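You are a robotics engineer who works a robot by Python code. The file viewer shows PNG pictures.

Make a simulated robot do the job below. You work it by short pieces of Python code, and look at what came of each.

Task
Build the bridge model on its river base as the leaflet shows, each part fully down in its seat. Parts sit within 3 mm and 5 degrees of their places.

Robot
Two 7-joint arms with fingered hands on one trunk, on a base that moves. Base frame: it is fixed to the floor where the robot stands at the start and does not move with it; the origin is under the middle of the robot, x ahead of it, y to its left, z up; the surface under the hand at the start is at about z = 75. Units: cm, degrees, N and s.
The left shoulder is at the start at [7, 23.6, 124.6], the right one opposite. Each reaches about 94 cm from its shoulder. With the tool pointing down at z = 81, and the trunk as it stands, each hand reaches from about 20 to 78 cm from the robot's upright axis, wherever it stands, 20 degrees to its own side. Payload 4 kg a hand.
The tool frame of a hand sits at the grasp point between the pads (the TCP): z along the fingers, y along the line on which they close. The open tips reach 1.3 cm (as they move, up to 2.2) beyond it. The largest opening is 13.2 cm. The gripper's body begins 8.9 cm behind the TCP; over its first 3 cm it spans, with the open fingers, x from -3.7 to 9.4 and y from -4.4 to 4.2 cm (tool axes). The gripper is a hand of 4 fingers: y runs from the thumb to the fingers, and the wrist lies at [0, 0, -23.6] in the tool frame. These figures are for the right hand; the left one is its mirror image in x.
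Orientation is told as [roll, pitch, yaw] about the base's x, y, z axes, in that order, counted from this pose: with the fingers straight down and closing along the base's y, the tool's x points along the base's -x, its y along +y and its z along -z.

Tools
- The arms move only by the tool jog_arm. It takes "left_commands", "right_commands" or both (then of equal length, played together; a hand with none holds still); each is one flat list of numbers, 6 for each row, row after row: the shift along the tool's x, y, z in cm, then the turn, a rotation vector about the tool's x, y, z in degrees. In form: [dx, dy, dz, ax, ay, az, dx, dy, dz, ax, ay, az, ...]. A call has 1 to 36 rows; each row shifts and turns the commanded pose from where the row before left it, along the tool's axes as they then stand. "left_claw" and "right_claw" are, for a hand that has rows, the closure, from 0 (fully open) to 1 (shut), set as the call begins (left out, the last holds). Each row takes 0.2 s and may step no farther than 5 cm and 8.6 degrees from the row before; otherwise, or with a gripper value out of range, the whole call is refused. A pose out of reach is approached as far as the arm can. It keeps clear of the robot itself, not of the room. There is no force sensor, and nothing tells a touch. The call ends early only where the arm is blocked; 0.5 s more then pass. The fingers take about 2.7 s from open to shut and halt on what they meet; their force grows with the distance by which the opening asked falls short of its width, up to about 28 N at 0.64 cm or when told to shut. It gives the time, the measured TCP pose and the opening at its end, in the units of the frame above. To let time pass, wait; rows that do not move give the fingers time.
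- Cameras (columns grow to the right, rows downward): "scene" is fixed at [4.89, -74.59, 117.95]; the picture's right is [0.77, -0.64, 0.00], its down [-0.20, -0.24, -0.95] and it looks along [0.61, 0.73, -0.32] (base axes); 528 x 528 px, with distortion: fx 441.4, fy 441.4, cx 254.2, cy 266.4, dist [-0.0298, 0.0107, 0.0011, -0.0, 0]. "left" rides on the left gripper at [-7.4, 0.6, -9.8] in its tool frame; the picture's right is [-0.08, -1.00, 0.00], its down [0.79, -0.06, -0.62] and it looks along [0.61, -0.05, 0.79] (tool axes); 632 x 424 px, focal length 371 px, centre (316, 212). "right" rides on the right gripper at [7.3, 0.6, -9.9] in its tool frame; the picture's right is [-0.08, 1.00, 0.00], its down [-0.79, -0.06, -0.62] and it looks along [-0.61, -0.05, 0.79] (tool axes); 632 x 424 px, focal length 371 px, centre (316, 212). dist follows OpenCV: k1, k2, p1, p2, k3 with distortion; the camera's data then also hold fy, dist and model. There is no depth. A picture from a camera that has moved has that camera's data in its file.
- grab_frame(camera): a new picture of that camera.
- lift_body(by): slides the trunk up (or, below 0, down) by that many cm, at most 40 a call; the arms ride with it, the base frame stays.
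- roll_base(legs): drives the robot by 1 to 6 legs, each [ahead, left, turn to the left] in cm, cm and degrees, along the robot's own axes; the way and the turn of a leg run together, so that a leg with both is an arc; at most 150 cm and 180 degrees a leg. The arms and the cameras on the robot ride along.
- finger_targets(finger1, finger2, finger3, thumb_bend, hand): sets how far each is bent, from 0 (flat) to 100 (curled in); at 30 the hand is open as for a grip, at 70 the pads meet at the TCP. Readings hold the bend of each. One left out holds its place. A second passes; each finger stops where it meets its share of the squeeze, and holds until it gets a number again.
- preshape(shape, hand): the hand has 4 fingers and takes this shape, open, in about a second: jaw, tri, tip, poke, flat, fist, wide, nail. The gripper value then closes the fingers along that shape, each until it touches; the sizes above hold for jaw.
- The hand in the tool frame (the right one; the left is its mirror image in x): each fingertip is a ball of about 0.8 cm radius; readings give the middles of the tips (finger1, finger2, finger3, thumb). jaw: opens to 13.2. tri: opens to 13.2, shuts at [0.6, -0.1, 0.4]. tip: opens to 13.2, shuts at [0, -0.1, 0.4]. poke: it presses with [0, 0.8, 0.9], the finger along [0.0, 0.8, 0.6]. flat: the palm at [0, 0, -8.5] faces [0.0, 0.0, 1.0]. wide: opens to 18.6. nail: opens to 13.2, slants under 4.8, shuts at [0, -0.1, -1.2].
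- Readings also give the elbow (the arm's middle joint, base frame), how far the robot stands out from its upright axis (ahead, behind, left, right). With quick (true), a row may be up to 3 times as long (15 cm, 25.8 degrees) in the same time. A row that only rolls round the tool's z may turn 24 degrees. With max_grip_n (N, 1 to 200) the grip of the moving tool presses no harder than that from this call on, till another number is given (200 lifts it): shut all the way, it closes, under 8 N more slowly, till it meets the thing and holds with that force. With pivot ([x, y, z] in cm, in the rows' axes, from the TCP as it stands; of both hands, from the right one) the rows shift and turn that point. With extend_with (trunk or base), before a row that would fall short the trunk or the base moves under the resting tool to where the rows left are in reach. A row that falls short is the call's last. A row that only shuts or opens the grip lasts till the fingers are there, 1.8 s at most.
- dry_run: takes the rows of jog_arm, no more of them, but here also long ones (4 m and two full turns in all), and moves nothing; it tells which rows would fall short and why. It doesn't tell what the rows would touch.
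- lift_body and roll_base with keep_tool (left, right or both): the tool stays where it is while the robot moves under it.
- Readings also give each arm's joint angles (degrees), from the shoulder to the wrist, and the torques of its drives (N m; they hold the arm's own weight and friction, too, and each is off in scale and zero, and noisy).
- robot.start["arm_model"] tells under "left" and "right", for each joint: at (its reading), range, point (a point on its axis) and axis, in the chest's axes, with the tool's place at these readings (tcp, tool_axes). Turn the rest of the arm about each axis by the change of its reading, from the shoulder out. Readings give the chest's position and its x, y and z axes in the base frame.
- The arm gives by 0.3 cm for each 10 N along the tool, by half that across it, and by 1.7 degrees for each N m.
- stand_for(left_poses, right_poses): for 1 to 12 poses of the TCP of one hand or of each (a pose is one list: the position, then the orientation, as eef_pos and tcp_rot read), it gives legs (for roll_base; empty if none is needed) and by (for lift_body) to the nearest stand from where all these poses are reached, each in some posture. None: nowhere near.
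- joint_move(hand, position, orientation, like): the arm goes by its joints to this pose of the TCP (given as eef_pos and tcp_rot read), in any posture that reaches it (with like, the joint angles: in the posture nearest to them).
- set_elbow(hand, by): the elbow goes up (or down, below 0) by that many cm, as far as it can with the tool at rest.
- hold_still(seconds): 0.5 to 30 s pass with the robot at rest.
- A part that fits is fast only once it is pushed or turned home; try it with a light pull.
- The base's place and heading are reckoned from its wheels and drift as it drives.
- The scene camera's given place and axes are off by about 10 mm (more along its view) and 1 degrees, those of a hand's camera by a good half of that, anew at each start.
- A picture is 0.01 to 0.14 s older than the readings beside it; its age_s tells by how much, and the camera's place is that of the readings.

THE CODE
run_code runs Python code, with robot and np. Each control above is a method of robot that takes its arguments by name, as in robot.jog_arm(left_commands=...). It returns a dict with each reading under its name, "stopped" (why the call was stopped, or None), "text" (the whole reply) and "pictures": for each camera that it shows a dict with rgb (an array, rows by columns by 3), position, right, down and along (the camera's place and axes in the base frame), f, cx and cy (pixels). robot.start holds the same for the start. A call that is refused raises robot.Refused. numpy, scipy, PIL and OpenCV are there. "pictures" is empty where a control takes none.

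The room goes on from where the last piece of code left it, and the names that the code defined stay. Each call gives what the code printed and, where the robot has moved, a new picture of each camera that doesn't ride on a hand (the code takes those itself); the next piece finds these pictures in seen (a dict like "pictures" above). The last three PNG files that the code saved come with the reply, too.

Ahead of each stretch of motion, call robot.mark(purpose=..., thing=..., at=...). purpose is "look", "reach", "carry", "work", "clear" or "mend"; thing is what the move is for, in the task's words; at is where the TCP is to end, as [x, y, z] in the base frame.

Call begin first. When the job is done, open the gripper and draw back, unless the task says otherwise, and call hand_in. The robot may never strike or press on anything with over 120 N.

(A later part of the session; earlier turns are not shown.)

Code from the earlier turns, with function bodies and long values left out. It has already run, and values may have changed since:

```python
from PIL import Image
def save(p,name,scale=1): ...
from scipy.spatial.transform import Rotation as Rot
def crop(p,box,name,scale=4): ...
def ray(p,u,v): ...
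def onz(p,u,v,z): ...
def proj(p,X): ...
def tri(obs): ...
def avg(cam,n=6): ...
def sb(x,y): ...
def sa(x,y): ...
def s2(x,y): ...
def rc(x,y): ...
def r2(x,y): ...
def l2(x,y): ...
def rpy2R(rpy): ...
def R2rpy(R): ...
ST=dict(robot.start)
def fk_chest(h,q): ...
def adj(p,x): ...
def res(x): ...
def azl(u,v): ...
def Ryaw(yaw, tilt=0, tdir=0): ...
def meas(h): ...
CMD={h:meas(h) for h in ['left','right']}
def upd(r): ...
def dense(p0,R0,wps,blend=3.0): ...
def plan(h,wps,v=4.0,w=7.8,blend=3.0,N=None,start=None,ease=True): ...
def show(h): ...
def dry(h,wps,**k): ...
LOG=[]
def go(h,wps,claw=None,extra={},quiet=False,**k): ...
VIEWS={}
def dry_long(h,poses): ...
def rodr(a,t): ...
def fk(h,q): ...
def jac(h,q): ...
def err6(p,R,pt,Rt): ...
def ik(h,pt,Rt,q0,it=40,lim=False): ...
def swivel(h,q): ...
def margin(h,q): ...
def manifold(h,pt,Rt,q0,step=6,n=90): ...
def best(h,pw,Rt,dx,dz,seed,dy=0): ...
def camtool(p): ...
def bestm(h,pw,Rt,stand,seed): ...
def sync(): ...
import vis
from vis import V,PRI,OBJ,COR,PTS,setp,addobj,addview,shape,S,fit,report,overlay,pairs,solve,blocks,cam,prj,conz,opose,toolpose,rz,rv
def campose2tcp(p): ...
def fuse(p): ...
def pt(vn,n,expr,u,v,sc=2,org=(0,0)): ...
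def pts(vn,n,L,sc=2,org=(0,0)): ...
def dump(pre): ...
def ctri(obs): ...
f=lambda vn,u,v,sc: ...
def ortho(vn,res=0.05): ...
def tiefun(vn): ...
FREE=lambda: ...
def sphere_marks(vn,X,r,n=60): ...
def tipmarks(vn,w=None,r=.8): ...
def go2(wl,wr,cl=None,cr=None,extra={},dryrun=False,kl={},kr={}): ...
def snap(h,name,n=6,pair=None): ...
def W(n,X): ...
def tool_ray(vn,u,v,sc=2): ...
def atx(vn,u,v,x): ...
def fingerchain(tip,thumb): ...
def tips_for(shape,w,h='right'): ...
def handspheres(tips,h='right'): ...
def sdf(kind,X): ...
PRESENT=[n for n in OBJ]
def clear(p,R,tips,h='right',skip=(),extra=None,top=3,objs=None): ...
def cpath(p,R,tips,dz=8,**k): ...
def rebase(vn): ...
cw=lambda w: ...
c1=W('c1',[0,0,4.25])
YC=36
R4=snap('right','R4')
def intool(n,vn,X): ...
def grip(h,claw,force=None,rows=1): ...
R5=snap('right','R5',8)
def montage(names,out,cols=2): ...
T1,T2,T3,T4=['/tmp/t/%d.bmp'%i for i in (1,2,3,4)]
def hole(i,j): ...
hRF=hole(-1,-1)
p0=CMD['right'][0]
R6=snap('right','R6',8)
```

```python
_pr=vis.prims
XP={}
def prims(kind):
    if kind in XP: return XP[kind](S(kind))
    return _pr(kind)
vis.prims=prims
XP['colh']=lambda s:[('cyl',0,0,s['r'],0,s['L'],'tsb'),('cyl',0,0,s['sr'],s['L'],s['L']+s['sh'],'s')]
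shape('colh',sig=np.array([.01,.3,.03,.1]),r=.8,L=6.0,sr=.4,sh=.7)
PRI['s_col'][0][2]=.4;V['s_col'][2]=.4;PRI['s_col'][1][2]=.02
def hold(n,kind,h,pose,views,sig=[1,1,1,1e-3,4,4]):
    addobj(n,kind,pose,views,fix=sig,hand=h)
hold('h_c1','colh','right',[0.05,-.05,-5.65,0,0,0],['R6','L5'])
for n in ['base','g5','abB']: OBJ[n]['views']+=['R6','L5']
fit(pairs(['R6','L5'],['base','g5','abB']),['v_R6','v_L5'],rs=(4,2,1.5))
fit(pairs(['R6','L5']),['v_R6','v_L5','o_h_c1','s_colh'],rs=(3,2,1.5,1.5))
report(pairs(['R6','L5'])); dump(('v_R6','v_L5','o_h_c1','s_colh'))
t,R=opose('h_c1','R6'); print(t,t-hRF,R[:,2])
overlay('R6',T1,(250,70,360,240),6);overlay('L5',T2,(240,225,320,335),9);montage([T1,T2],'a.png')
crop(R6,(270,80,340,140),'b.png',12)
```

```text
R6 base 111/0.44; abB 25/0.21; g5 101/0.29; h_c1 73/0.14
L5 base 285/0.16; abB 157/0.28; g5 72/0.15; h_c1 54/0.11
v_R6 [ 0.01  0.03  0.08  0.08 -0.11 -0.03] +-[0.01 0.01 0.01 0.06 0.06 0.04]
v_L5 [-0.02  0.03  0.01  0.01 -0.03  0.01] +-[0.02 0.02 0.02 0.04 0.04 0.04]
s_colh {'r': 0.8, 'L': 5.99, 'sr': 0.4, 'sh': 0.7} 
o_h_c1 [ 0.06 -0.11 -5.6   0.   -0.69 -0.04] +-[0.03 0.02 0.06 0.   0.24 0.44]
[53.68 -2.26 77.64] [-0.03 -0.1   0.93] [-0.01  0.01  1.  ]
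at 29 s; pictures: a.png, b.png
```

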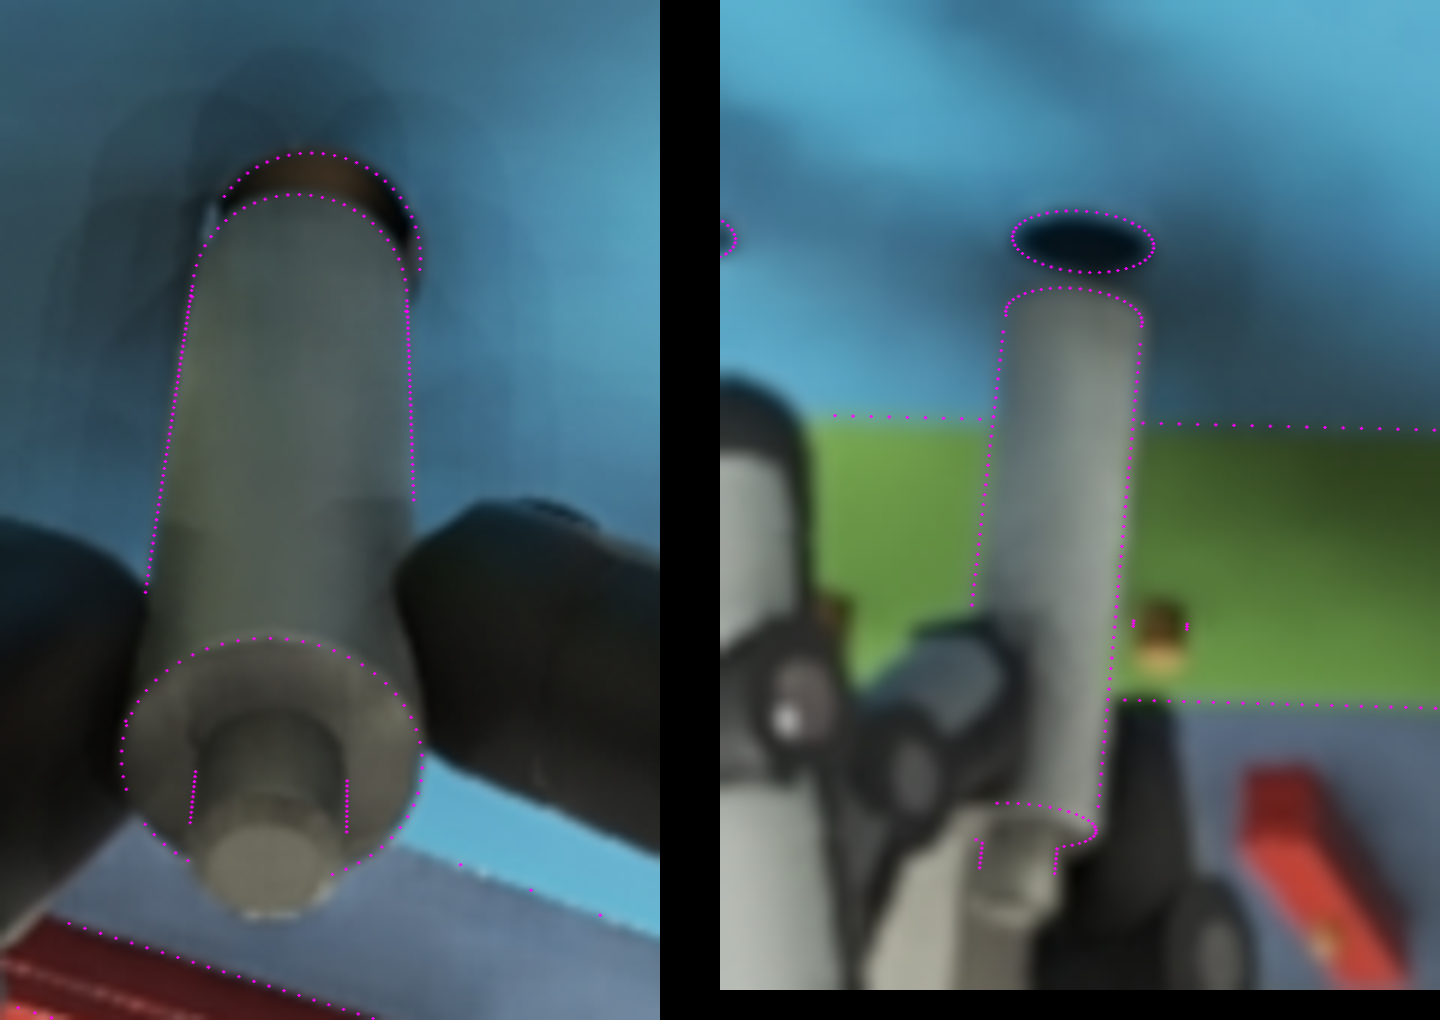

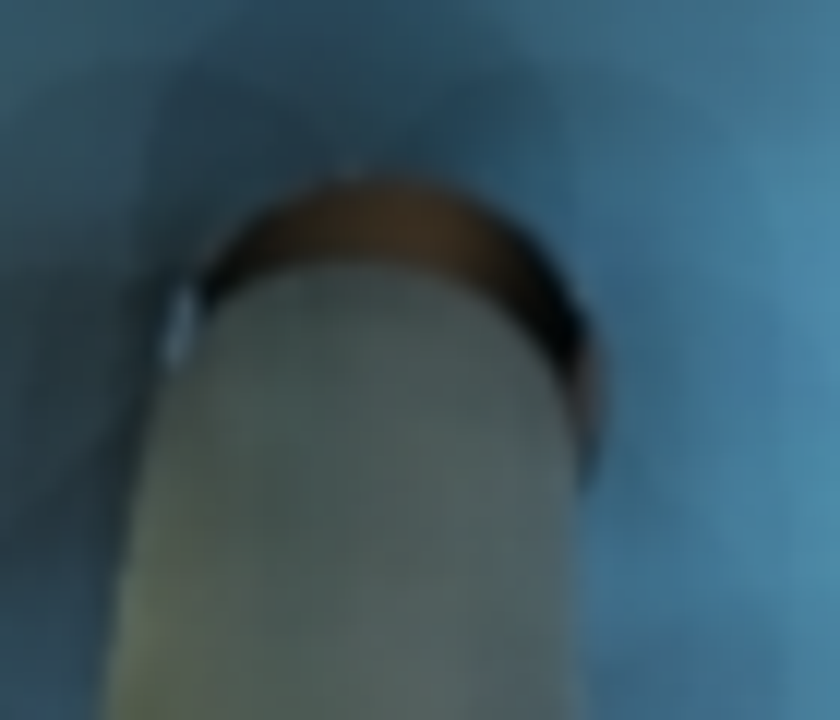

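```python
def rel(h,ds,**k):
    p=CMD[h][0].copy(); w=[]
    for d in ds: p=p+d; w.append((p.copy(),None,0))
    return go(h,w,**k)
d=hRF-t
rel('right',[np.array([d[0],d[1],-0.75])],v=.5)
R7=snap('right','R7',8);L6=snap('left','L6',8,pair='R7')
hold('h_c1','colh','right',V['o_h_c1'],['R6','L5','R7','L6'])
for n in ['base','g5','abB']: OBJ[n]['views']+=['R7','L6']
fit(pairs(['R7','L6'],['base','g5','abB']),['v_R7','v_L6'],rs=(4,2,1.5))
fit(pairs(['R6','L5','R7','L6']),['v_R6','v_L5','v_R7','v_L6','o_h_c1','s_colh'],rs=(2,1.5))
report(pairs(['R7','L6'])); dump(('v_R7','v_L6','o_h_c1','s_colh'))
t,R=opose('h_c1','R7'); print(t,t-hRF,R[:,2], toolpose('R7')[0]-toolpose('R6')[0])
overlay('R7',T1,(265,75,345,155),9);overlay('L6',T2,(260,235,300,275),18);montage([T1,T2],'a.png')
```

```text
right pos [53.73 -2.23 82.4 ] rot [-0.1  0.  36.4] w 1.18 | err [-0.01 -0.17 -0.15] [-0.08 -0.06  0.4 ] q [  92.   24. -114.  120.  -69.  -10.   64.] elb [ 58. -28. 124.] t 29.5
R7 base 96/0.47; abB 3/0.24; g5 105/0.25; h_c1 50/0.15
L6 base 265/0.16; abB 163/0.29; g5 71/0.16; h_c1 45/0.17
s_colh {'r': 0.8, 'L': 6.03, 'sr': 0.41, 'sh': 0.7} 
o_h_c1 [ 0.07 -0.11 -5.62  0.   -0.7  -0.27] +-[0.03 0.02 0.06 0.   0.18 0.34]
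v_R7 [-0.02  0.04 -0.    0.05 -0.04 -0.03] +-[0.01 0.01 0.02 0.07 0.06 0.04]
v_L6 [-0.02  0.03  0.01  0.01 -0.04  0.01] +-[0.02 0.02 0.02 0.04 0.04 0.04]
[53.82 -2.26 76.84] [ 0.11 -0.1   0.13] [-0.01  0.01  1.  ] [ 0.13 -0.01 -0.79]
at 30 s; pictures: scene, a.png
```

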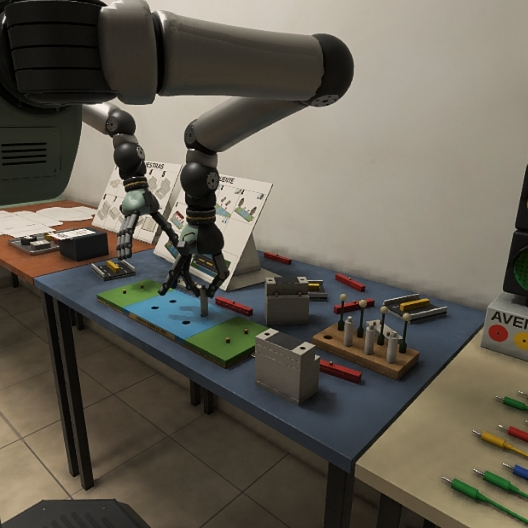

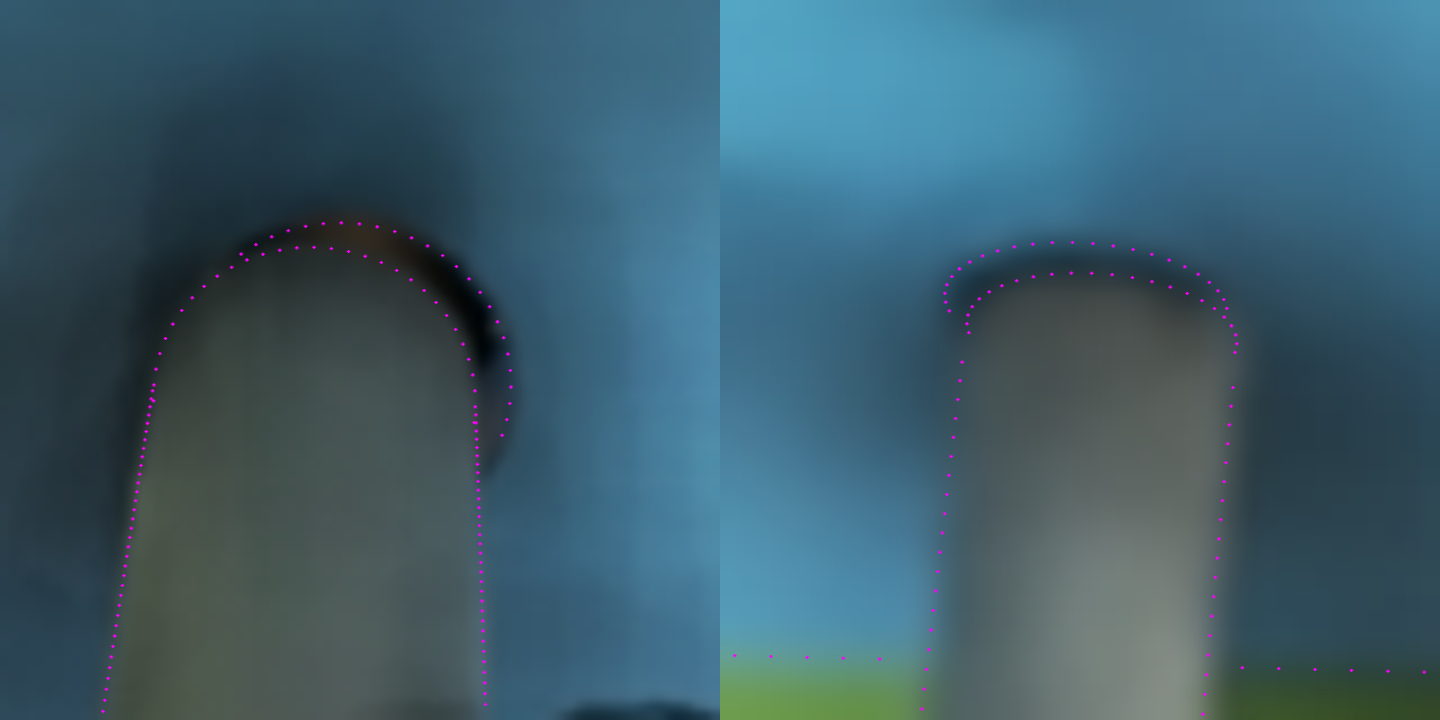

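```python
NV=[7]
def look(n,objs,two=True,h='right',keep=True,img=None,rs=(4,2,1.5),freeobj=True):
    # picture(s) at the present pose; fit the view to the fixed parts, then the held part n
    NV[0]+=1; o='left' if h=='right' else 'right'
    a=h[0].upper()+str(NV[0]); snap(h,a,8); vs=[a]
    if two: b=o[0].upper()+str(NV[0]); snap(o,b,8,pair=a); vs.append(b)
    for m in objs: OBJ[m]['views']+=vs
    if n: OBJ[n]['views']=(OBJ[n]['views'] if keep else [])+vs
    fit(pairs(vs,objs),['v_'+v for v in vs],rs=rs)
    if n and freeobj:
        ov=OBJ[n]['views']; fit(pairs(vs)+pairs([v for v in ov if v not in vs],[n]),['v_'+v for v in vs]+['o_'+n],rs=(3,2,1.5))
    report(pairs(vs)); print(a,'v',V['v_'+a],'tool-cmd',toolpose(a)[0]-CMD[h][0],np.degrees(Rot.from_matrix(toolpose(a)[1]@CMD[h][1].T).as_rotvec()))
    if n: print('in hand',V['o_'+n],'+-',vis.COV.get('o_'+n))
    return vs
for a in ['R6','R7']: print(a,VIEWS[a]['st']['right_joint angles'],VIEWS[a]['st']['right_joint torques'])
rel('right',[np.array([-.11,.10,0])])
vs=look('h_c1',['base','g5','abB']); print(ST['right_joint angles'],ST['right_joint torques'])
t,R=opose('h_c1',vs[0]); print(t-hRF)
```

```text
R6 [92.9, 24.0, -113.2, 120.5, -69.6, -8.9, 65.1] [17.04, 0.3, 7.93, 0.92, -0.09, 0.05, 0.0]
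R7 [91.9, 23.9, -113.7, 119.5, -69.0, -9.7, 64.2] [16.69, 0.5, 7.81, 1.16, 0.01, -0.03, 0.0]
right pos [53.67 -2.04 82.47] rot [-0.1  0.  36.4] w 1.18 | err [ 0.04 -0.08 -0.08] [-0.08 -0.06  0.4 ] q [  92.   24. -114.  120.  -69.  -10.   64.] elb [ 58. -28. 124.] t 30.0
R8 base 82/0.27; abB 1/0.30; g5 104/0.29; h_c1 53/0.22
L8 base 267/0.16; abB 158/0.28; g5 70/0.15; h_c1 46/0.19
R8 v [-0.02 -0.04  0.   -0.01 -0.06 -0.04] tool-cmd [-0.07 -0.13 -0.06] [-0.09 -0.09  0.26]
in hand [ 0.09 -0.11 -5.58  0.   -0.75 -0.69] +- [0.02 0.01 0.02 0.   0.15 0.26]
[91.9, 23.7, -113.7, 119.7, -69.1, -9.8, 64.5] [16.62, -0.64, 7.68, 1.25, -0.18, 0.01, 0.07]
[-0.01  0.03  0.2 ]
at 30 s; pictures: scene
```

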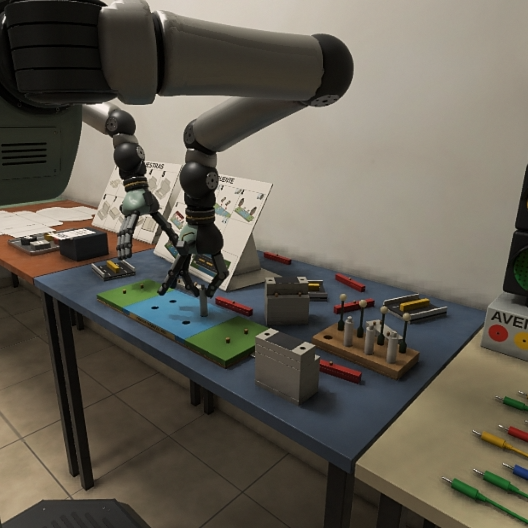

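```python
rel('right',[np.array([0,-.02,-1.33])],v=.35)
print(ST['right_joint torques'],ST['right_fingertips'])
SH_COL=None
XP['cols']=lambda s:[('cyl',0,0,.8,0,s['h'],'ts'),('cyl',0,0,.4,s['h'],s['h']+.7,'s')]
shape('cols',sig=.001,h=5.0)
def seatcol(n,hl,views): addobj(n,'cols',[hl[0],hl[1],hl[2]-75,0,0,0],views,fix=[.05,.05,.5,1e-3,2,2])
seatcol('pRF',hRF,[])
vs=look('pRF',['base','g5','abB'])
print('top above base',V['o_pRF'][2]+5-S('base')['H'])
overlay(vs[0],T1,(250,70,360,240),6);overlay(vs[1],T2,(240,225,320,335),9);montage([T1,T2],'a.png')
```

```text
right pos [53.58 -2.01 81.15] rot [-0.1  0.  36.4] w 1.11 | err [-0.05 -0.03 -0.07] [-0.08 -0.06  0.4 ] q [  90.   23. -114.  118.  -68.  -11.   64.] elb [ 58. -28. 124.] t 31.6
[15.95, -0.46, 7.37, 1.49, -0.1, 0.12, 0.08] [[2.26, 8.43, 0.2], [-0.02, 1.31, 0.55], [-2.31, 7.82, 0.41], [-0.02, -1.53, 0.25]]
R9 base 69/0.24; g5 112/0.31; pRF 40/0.23
L9 base 235/0.16; abB 152/0.27; g5 71/0.17; pRF 35/0.17
R9 v [-0.01 -0.01  0.08  0.02 -0.07  0.01] tool-cmd [-0.06 -0.09  0.06] [-0.04 -0.18  0.28]
in hand [53.73 -2.14  1.76  0.   -1.13 -2.01] +- [0.03 0.03 0.02 0.   0.43 0.41]
top above base 5.054136500572243
at 32 s; pictures: scene, a.png
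```

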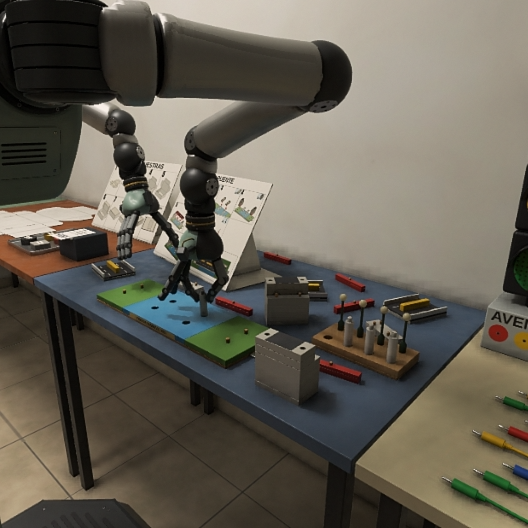

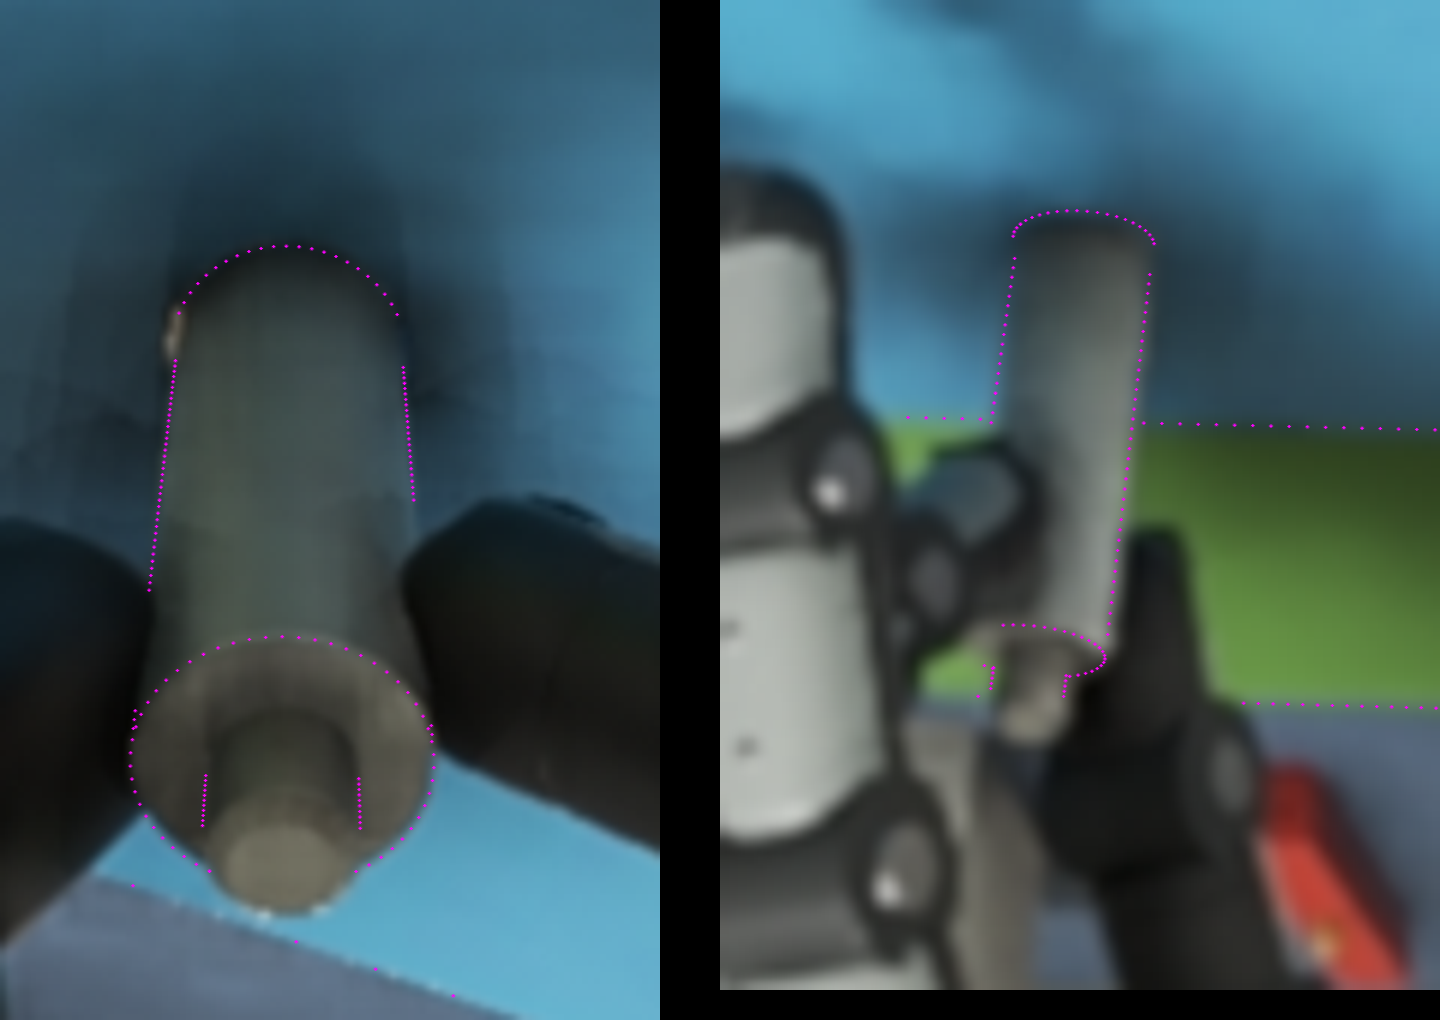

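```python
rel('right',[np.array([.12,-.06,-.2])])
print(ST['right_joint torques'],ST['right_fingertips'])
vs=look('pRF',['base','g5','abB'],keep=False)
print('top above base',V['o_pRF'][2]+5-S('base')['H'])
```

```text
right pos [53.72 -2.05 81.13] rot [-0.1  0.  36.4] w 1.12 | err [-0.03 -0.01  0.11] [-0.08 -0.06  0.4 ] q [  90.   24. -114.  118.  -68.  -11.   63.] elb [ 58. -28. 124.] t 32.0
[14.49, -0.05, 6.16, 1.0, 0.16, -0.03, 0.03] [[2.26, 8.43, 0.2], [-0.02, 1.31, 0.55], [-2.31, 7.82, 0.41], [-0.02, -1.53, 0.25]]
R10 base 62/0.27; g5 113/0.38; pRF 50/0.13
L10 base 232/0.16; abB 154/0.30; g5 71/0.17; pRF 39/0.17
R10 v [-0.01  0.02  0.1   0.05 -0.1  -0.02] tool-cmd [-0.08 -0.07  0.21] [-0.07 -0.16  0.34]
in hand [53.74 -2.16  1.72  0.   -0.95 -0.6 ] +- [0.03 0.03 0.03 0.   0.37 0.45]
top above base 5.015879199847591
at 32 s; pictures: scene
```

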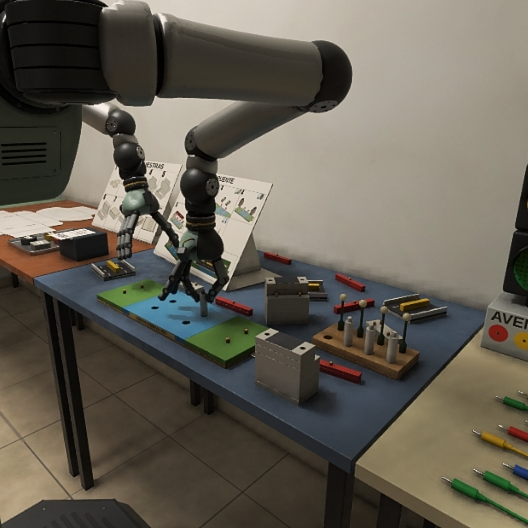

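```python
PRESENT.remove('c1'); PRESENT.append('pRF')
def flo(p): return [round(float(x),1) for x in p]
def to_col(n,zup=86.3,via=[]):
    c=W(n,[0,0,4.25]); p0=CMD['right'][0]
    print(cpath([c[0],c[1],81.3],Ryaw(YC),tips_for('tip',2.45),skip=[n]))
    robot.mark(purpose="reach",thing="next column",at=flo([c[0],c[1],81.3]))
    go('right',[([p0[0],p0[1],zup],None,2)]+via+[([c[0],c[1],zup+1],None,1.5),([c[0],c[1],85.3],None)],v=3.5,quiet=True)
    go('right',[([c[0],c[1],81.35],None)],v=1.5)
robot.mark(purpose="clear",thing="first column",at=flo(CMD['right'][0]+[0,0,5]))
grip('right',cw(2.45))
# true pose estimate = command + usual lag
CMD['right']=(CMD['right'][0]+[-.04,-.06,-.05],CMD['right'][1])
to_col('c2')
vs=look(None,['c2','c3','l1','l2','rack','g2','capR'],two=False)
print(intool('c2',vs[0],[0,0,4.25]),VIEWS[vs[0]]['tips'])
overlay(vs[0],'a.png',None,1.5)
```

```text
right pos [53.63 -2.15 80.93] rot [-0.1  0.  36.4] w 2.39 | err [-0.12 -0.11 -0.09] [-0.08 -0.06  0.4 ] q [  90.   24. -115.  118.  -68.  -11.   63.] elb [ 58. -28. 123.] t 33.5
[[2.25, 9.83, -0.75], [0.06, 1.97, 0.5], [-2.27, 9.93, -0.94], [0.01, -2.23, 0.29]] [5.0, 63.0, 4.0, 63.0]
[('c3', 0.44), ('l3', 0.54), ('l2', 2.34)]
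right pos [ 67.2  -30.47  81.54] rot [-0.1  0.  36.4] w 2.4 | err [0.07 0.02 0.19] [-0.08 -0.06  0.4 ] q [  98.   59. -123.  100.  -64.   -0.   10.] elb [ 47. -46. 126.] t 38.2
R11 capR 65/0.17; g2 51/0.07; rack 115/0.12; l1 146/0.24; c2 87/0.61; l2 132/0.20; c3 80/0.40
R11 v [ 0.1  -0.01 -0.04  0.05 -0.04  0.01] tool-cmd [0.11 0.05 0.16] [ 0.   -0.13  0.38]
[0.12 0.03 0.66] [[ 2.31 10.14 -1.23]
 [ 0.06  1.97  0.5 ]
 [-2.37 10.1  -1.02]
 [ 0.01 -2.23  0.29]]
at 38 s; pictures: scene, a.png
```

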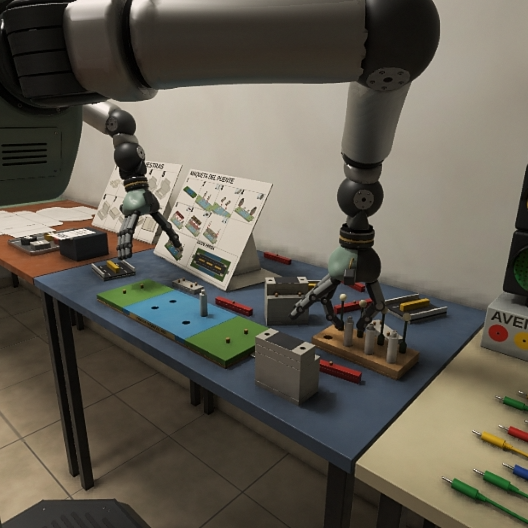

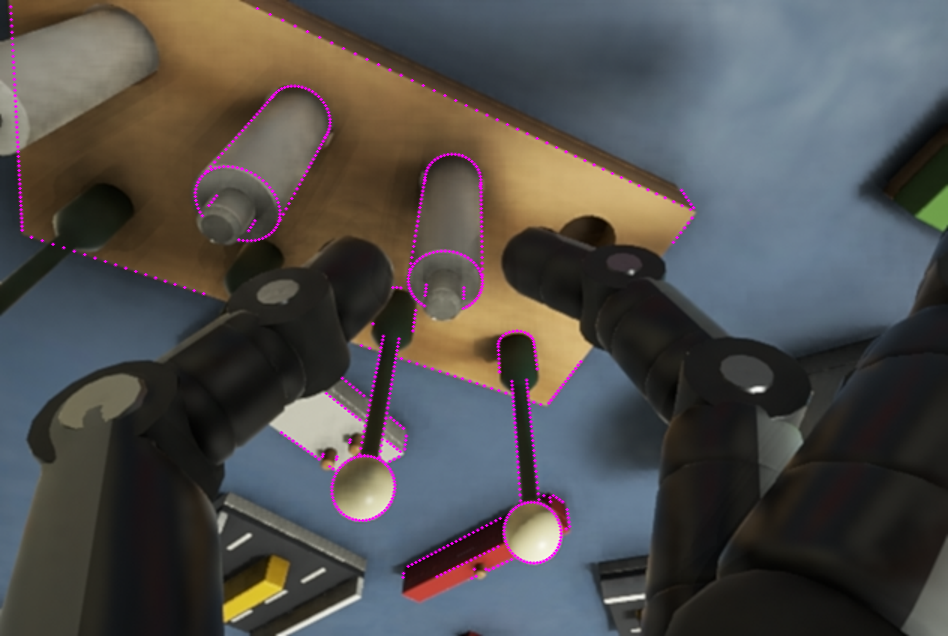

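```python
def trim_grip(h,d,force,claw=1.0):
    R=CMD[h][1]; rows=[*(R.T@d),0,0,0]+[0.]*6
    CMD[h]=(CMD[h][0]+d,R)
    r=upd(robot.jog_arm(**{h+'_commands':rows,h+'_claw':claw,'max_grip_n':force})); LOG.append(r['text']); show(h); print(np.array(ST[h+'_fingertips']).tolist(),ST[h+'_bend'])
def pinch_col(n,vn):
    t,R=toolpose(vn); d=W(n,[0,0,4.25])-(t+R@np.array([0,-.03,.47])); print('trim',d)
    trim_grip('right',d,10)
def carry_col(hl,name,zh=82.75,via=[]):
    robot.mark(purpose="carry",thing=name,at=flo([hl[0],hl[1],81.3]))
    p0=CMD['right'][0]
    go('right',[([p0[0],p0[1],p0[2]+1.8],None,0)],v=1.0,quiet=True)
    go('right',[([p0[0],p0[1],86.5],None,2)]+via+[([hl[0],hl[1],86.5],None,2.5),([hl[0],hl[1],zh],None)],v=3.5)
pinch_col('c2',vs[0])
assert .9<ST['right_width']<1.6
PRESENT.remove('c2')
hRN=hole(-1,1)
carry_col(hRN+[.03,.1,0],'second column',via=[([55,-14,86.5],None,5)])
PRI['s_colh']=(V['s_colh'].copy(),PRI['s_colh'][1])
hold('h_c2','colh','right',[0.05,-.05,-5.6,0,0,0],[])
OBJ['pRF']['views']=[]; V['o_pRF'][4:]=0
vs=look('h_c2',['base','g5','abB','pRF'])
t,R=opose('h_c2',vs[0]); print(t-hRN)
overlay(vs[0],T1,(250,70,360,240),6);overlay(vs[1],T2,(200,225,320,335),9);montage([T1,T2],'a.png')
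```

```text
trim [-0.13 -0.03 -0.19]
right pos [ 66.94 -30.44  81.27] rot [-0.1  0.  36.4] w 1.04 | err [-0.07  0.07  0.11] [-0.08 -0.06  0.4 ] q [  98.   59. -123.  100.  -63.   -1.   10.] elb [ 47. -47. 125.] t 39.1
[[2.31, 10.14, -1.23], [0.01, 1.48, 0.64], [-2.25, 10.03, -1.04], [0.05, -1.63, 0.44]] [2.0, 66.0, 3.0, 67.0]
right pos [48.85 -2.66 82.7 ] rot [-0.1  0.  36.4] w 1.19 | err [ 0.06  0.04 -0.05] [-0.08 -0.06  0.4 ] q [  92.   23. -114.  128.  -70.  -13.   73.] elb [ 58. -27. 124.] t 44.1
R12 base 103/0.35; abB 33/0.10; g5 122/0.21; pRF 66/0.27; h_c2 51/0.17
L12 base 270/0.18; abB 189/0.25; g5 70/0.12; pRF 56/0.34; h_c2 62/0.17
R12 v [ 0.01 -0.04  0.01  0.05  0.04  0.07] tool-cmd [ 0.06 -0.04  0.03] [-0.02 -0.05  0.39]
in hand [ 0.09 -0.14 -5.55  0.   -1.69 -0.32] +- [0.05 0.03 0.03 0.   0.28 0.5 ]
[0.25 0.   0.52]
at 44 s; pictures: scene
```

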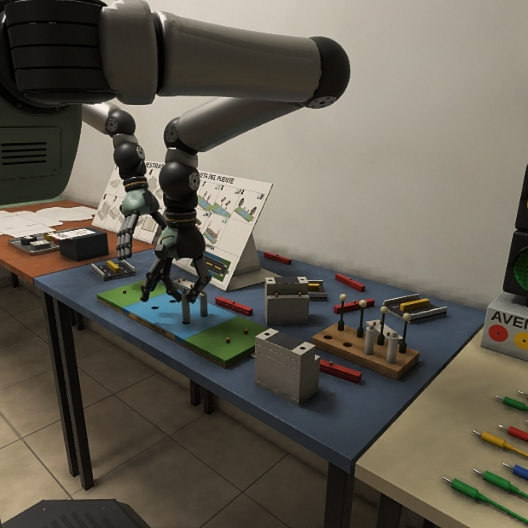

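View /workdir/runs/start0/a.png

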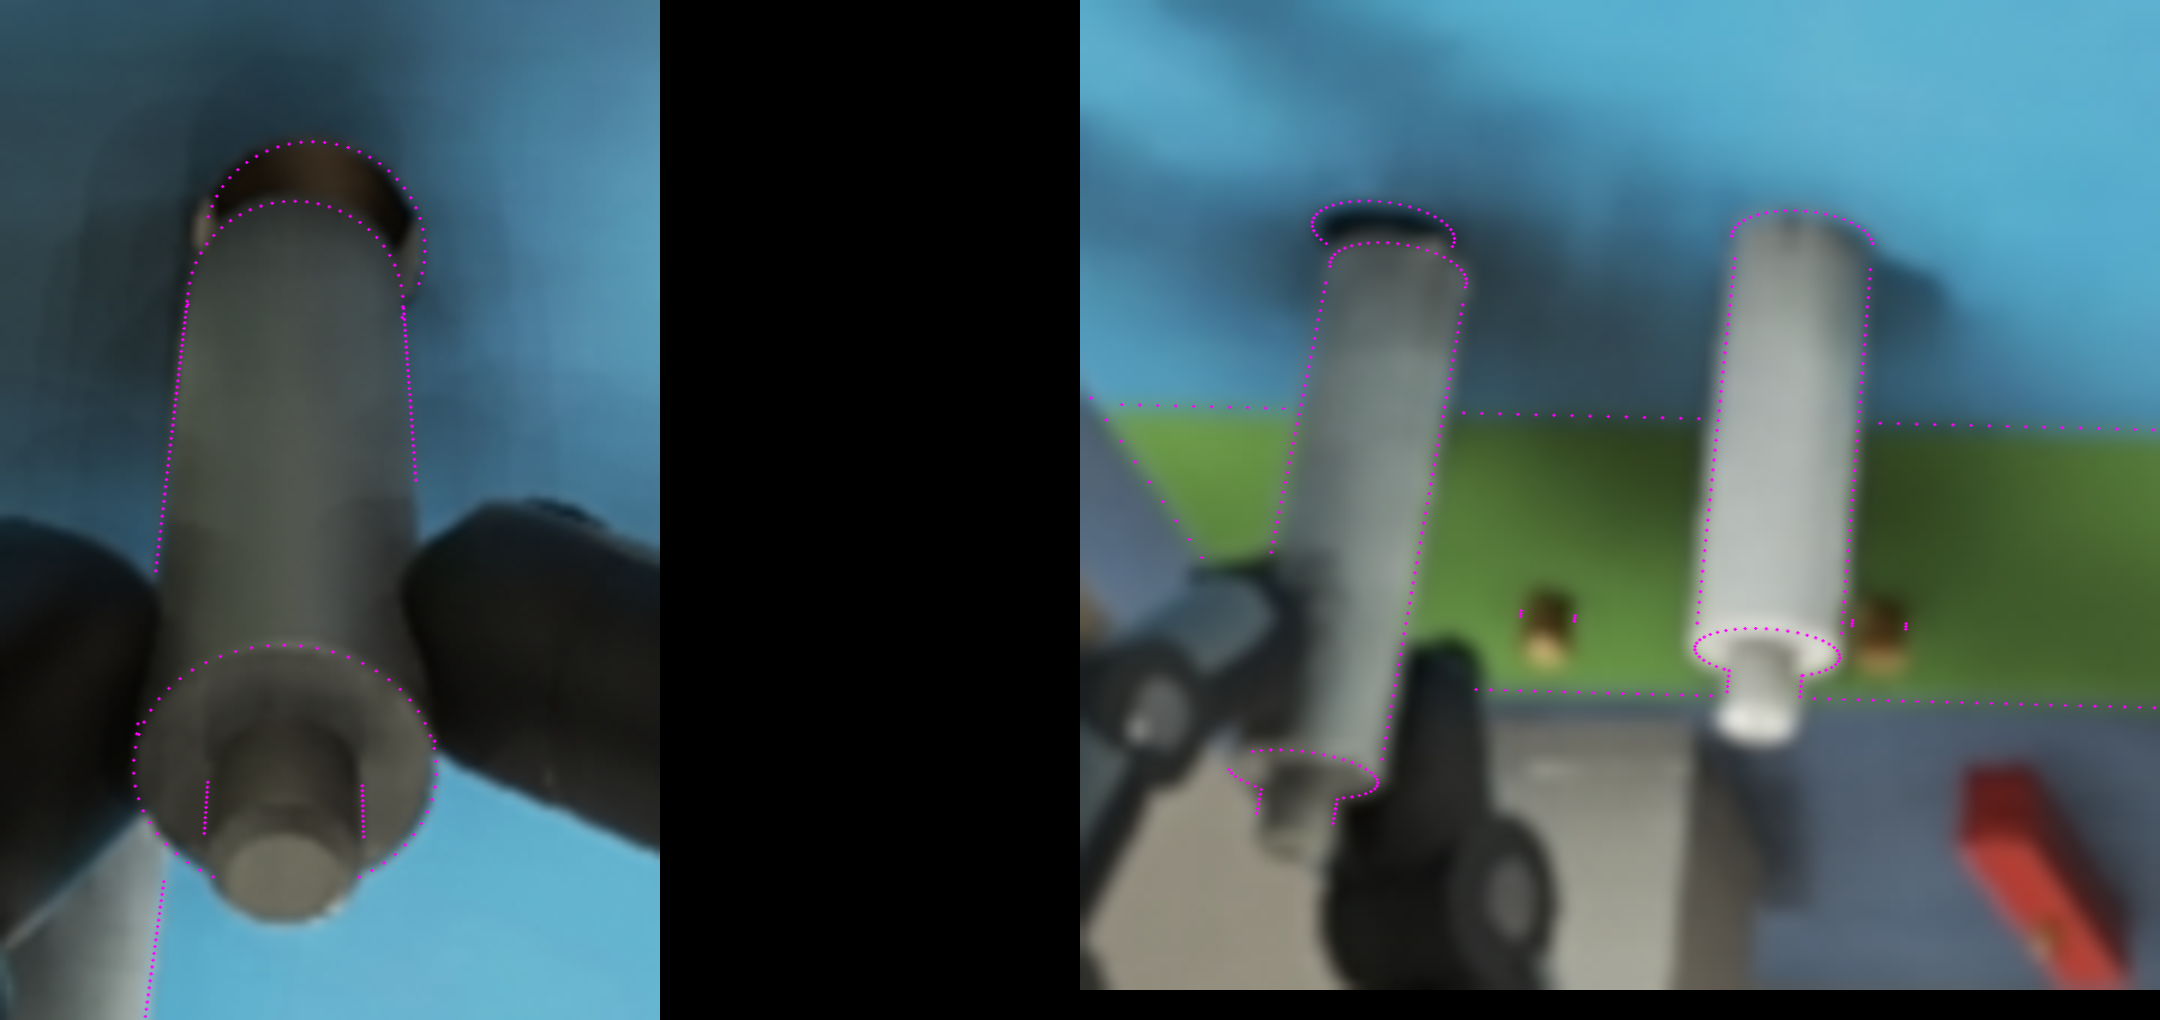

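```python
def delta(n,vn,td,yaw=None):
    t,R=opose(n,vn)
    if yaw is None:
        z=R[:,2]; a=np.cross(z,[0,0,1.]); dR=rv(np.degrees(a))
    else: dR=rz(yaw)@R.T
    return t,np.array(td)-t,dR
def servo(n,vn,td,yaw=None,rot=1.0,v=.5):
    h=OBJ[n]['hand']; t,d,dR=delta(n,vn,td,yaw); r=np.degrees(Rot.from_matrix(dR).as_rotvec())*rot; dR=rv(r)
    tt,_=toolpose(vn); move=d+dR@(tt-t)-(tt-t)
    print('servo d',d,'rot',r)
    go(h,[(CMD[h][0]+move,dR@CMD[h][1],0)],v=v,w=3,quiet=True)
def off(n,vn,td,yaw=None):
    t,d,dR=delta(n,vn,td,yaw); r=np.degrees(Rot.from_matrix(dR).as_rotvec()); print('offset',-d,'rot',-r); return -d,-r
def insert_col(n,hl,pn,objs,tol=.07):
    for k in range(3):
        servo(n,OBJ[n]['views'][-2],hl+[0,0,.2],rot=1.0 if k==0 else 0)
        vs=look(n,objs); e,r=off(n,vs[0],hl)
        if np.hypot(*e[:2])<tol: break
    else: print('not centred'); return
    rel('right',[np.array([-e[0],-e[1],-(e[2]+1.0+.25)])],v=.35)
    print(ST['right_joint torques'])
    seatcol(pn,hl,[]); vs=look(pn,objs); top=V['o_'+pn][2]+5-S('base')['H']; print('top above base',top)
    return top
insert_col('h_c2',hRN,'pRN',['base','g5','abB','pRF'])
```

```text
servo d [-0.25 -0.   -0.32] rot [1.19 1.31 0.  ]
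R13 base 87/0.35; abB 28/0.08; g5 132/0.20; pRF 84/0.37; h_c2 41/0.13
L13 base 266/0.17; abB 186/0.26; g5 71/0.10; pRF 58/0.33; h_c2 53/0.14
R13 v [ 0.04 -0.08  0.06  0.07  0.01  0.07] tool-cmd [ 0.07 -0.1  -0.05] [-0.21 -0.19  0.37]
in hand [ 0.09 -0.13 -5.55  0.   -1.66 -0.36] +- [0.04 0.02 0.02 0.   0.22 0.4 ]
offset [ 0.02 -0.08  0.11] rot [-0.15 -0.15 -0.  ]
servo d [-0.02  0.08  0.09] rot [0. 0. 0.]
R14 base 89/0.46; abB 27/0.08; g5 130/0.22; pRF 83/0.43; h_c2 43/0.10
L14 base 263/0.18; abB 186/0.25; g5 71/0.13; pRF 57/0.34; h_c2 54/0.17
R14 v [ 0.09  0.02  0.06  0.06 -0.    0.07] tool-cmd [ 0.02 -0.01 -0.08] [-0.19 -0.23  0.36]
in hand [ 0.1  -0.14 -5.55  0.   -1.67 -0.43] +- [0.03 0.02 0.01 0.   0.19 0.35]
offset [-0.04  0.09  0.18] rot [-0.1  -0.25 -0.  ]
servo d [ 0.04 -0.09  0.02] rot [0. 0. 0.]
R15 base 82/0.33; abB 28/0.17; g5 131/0.20; pRF 83/0.34; h_c2 48/0.16
L15 base 264/0.18; abB 188/0.26; g5 71/0.12; pRF 57/0.32; h_c2 50/0.17
R15 v [ 0.01 -0.03  0.06  0.04  0.03  0.07] tool-cmd [ 0.08  0.01 -0.06] [-0.23 -0.22  0.39]
in hand [ 0.09 -0.14 -5.55  0.   -1.73 -0.36] +- [0.03 0.01 0.01 0.   0.14 0.28]
offset [0.06 0.01 0.23] rot [-0.23 -0.22 -0.  ]
right pos [48.64 -2.8  81.15] rot [ 1.3  0.3 36.3] w 1.2 | err [0.01 0.04 0.08] [-0.31 -0.31  0.3 ] q [  89.   24. -115.  126.  -68.  -15.   70.] elb [ 58. -28. 123.] t 47.1
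[14.8, -0.54, 6.66, 1.91, 0.12, 0.03, 0.07]
R16 base 61/0.41; abB 19/0.09; g5 128/0.22; pRF 100/0.32; pRN 39/0.14
L16 base 249/0.20; abB 187/0.24; g5 71/0.10; pRF 56/0.36; pRN 38/0.12
R16 v [ 0.   -0.03  0.09  0.11  0.05  0.1 ] tool-cmd [0.07 0.02 0.14] [-0.18 -0.22  0.38]
in hand [48.74 -2.78  1.75  0.   -0.23 -0.27] +- [0.03 0.03 0.03 0.   0.42 0.48]
top above base 5.039535431855056
at 47 s; pictures: scene
```

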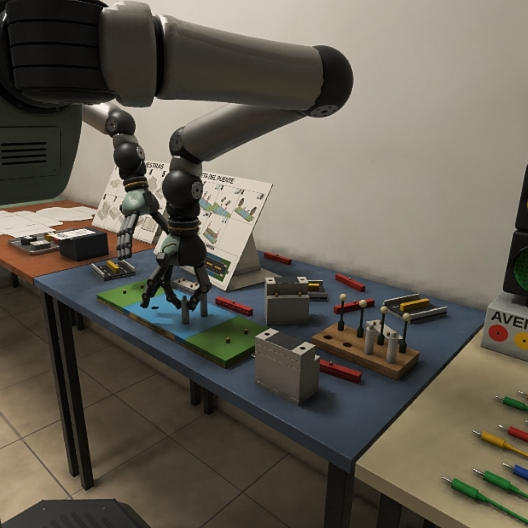

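```python
PRESENT.append('pRN')
def release(h,w,thing):
    robot.mark(purpose="clear",thing=thing,at=flo(CMD[h][0]+[0,0,5])); grip(h,cw(w))
def to_col(n,zup=86.3):
    c=W(n,[0,0,4.25])+[-.05,-.02,0]; p0=CMD['right'][0]
    robot.mark(purpose="reach",thing="next column",at=flo([c[0],c[1],81.3]))
    go('right',[([p0[0],p0[1],zup],None,2),([c[0],c[1],zup+1],Ryaw(YC),1.5),([c[0],c[1],85.3],None)],v=3.5,quiet=True)
    go('right',[([c[0],c[1],81.25],None)],v=1.5)
release('right',2.45,'second column')
to_col('c3')
vs=look(None,['c3','c4','l1','l2','l3','rack','capR'],two=False)
e=intool('c3',vs[0],[0,0,4.25]); print(e)
overlay(vs[0],'b.png',(100,50,500,350),2)
assert np.abs(e-[0,0,.45]).max()<.3
pinch_col('c3',vs[0])
assert .9<ST['right_width']<1.6
PRESENT.remove('c3')
hLF=hole(1,-1);hLN=hole(1,1)
def carry_col(hl,name,yaw,zt=89,zh=82.75):
    robot.mark(purpose="carry",thing=name,at=flo([hl[0],hl[1],81.3]))
    p0=CMD['right'][0]
    go('right',[([p0[0],p0[1],p0[2]+1.8],None,0)],v=1.0,quiet=True)
    go('right',[([p0[0],p0[1],zt],None,3),([hl[0],hl[1],zt],Ryaw(yaw),3),([hl[0],hl[1],zh],None)],v=3.8)
carry_col(hLF+[-.1,.05,0],'third column',58)
hold('h_c3','colh','right',[0.08,-.12,-5.6,0,-1,0],[])
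for n in ['pRF','pRN']: V['o_'+n][4:]=0
vs=look('h_c3',['base','g5','capL','pRF','pRN'])
off('h_c3',vs[0],hLF)
overlay(vs[0],T1,(250,70,360,240),5);overlay(vs[1],T2,(180,160,330,335),5);montage([T1,T2],'a.png')
```

```text
right pos [48.66 -2.75 80.96] rot [ 1.3  0.3 36.3] w 2.47 | err [ 0.03  0.09 -0.11] [-0.31 -0.31  0.3 ] q [  89.   24. -115.  126.  -68.  -15.   70.] elb [ 58. -28. 123.] t 48.6
[[2.25, 10.12, -1.1], [0.0, 1.92, 0.46], [-2.25, 9.76, -0.83], [-0.02, -2.18, 0.28]] [2.0, 63.0, 5.0, 62.0]
right pos [ 67.69 -34.81  81.35] rot [-0.3  0.  36.2] w 2.49 | err [0.04 0.05 0.1 ] [-0.24 -0.18  0.2 ] q [  98.   63. -123.   96.  -64.    0.    3.] elb [ 46. -48. 126.] t 53.7
R17 capR 125/0.16; rack 156/0.11; l1 14/0.18; l2 148/0.30; c3 76/0.40; l3 128/0.21; c4 75/0.48
R17 v [ 0.09  0.02  0.03  0.12 -0.13 -0.01] tool-cmd [0.12 0.07 0.11] [-0.08 -0.38  0.2 ]
[0.09 0.   0.51]
trim [-0.09 -0.02 -0.04]
right pos [ 67.52 -34.67  81.37] rot [-0.3  0.  36.2] w 1.05 | err [-0.04  0.21  0.16] [-0.24 -0.18  0.2 ] q [  98.   63. -123.   96.  -64.    0.    3.] elb [ 45. -48. 125.] t 54.6
[[2.28, 10.28, -1.23], [-0.06, 1.54, 0.57], [-2.25, 10.14, -1.03], [-0.02, -1.47, 0.46]] [1.0, 66.0, 2.0, 67.0]
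right pos [52.13  8.81 82.65] rot [-0.2  0.3 58. ] w 1.29 | err [-0.09  0.03 -0.1 ] [-0.36 -0.01  0.  ] q [  94.    4. -114.  108.  -66.   -3.   52.] elb [ 58. -16. 126.] t 60.4
R18 base 125/0.49; capL 115/0.07; g5 64/0.08; h_c3 54/0.19
L18 base 208/0.17; capL 145/0.10; g5 55/0.11; pRF 1/0.93; pRN 34/0.36; h_c3 70/0.15
R18 v [-0.    0.02  0.05  0.04  0.02  0.02] tool-cmd [-0.04  0.04 -0.01] [-0.33 -0.05  0.02]
in hand [ 0.03 -0.1  -5.62  0.   -1.42 -0.19] +- [0.04 0.02 0.02 0.   0.24 0.47]
offset [-0.03  0.04  0.42] rot [-0.92 -1.36 -0.  ]
at 60 s; pictures: scene, b.png, a.png
```

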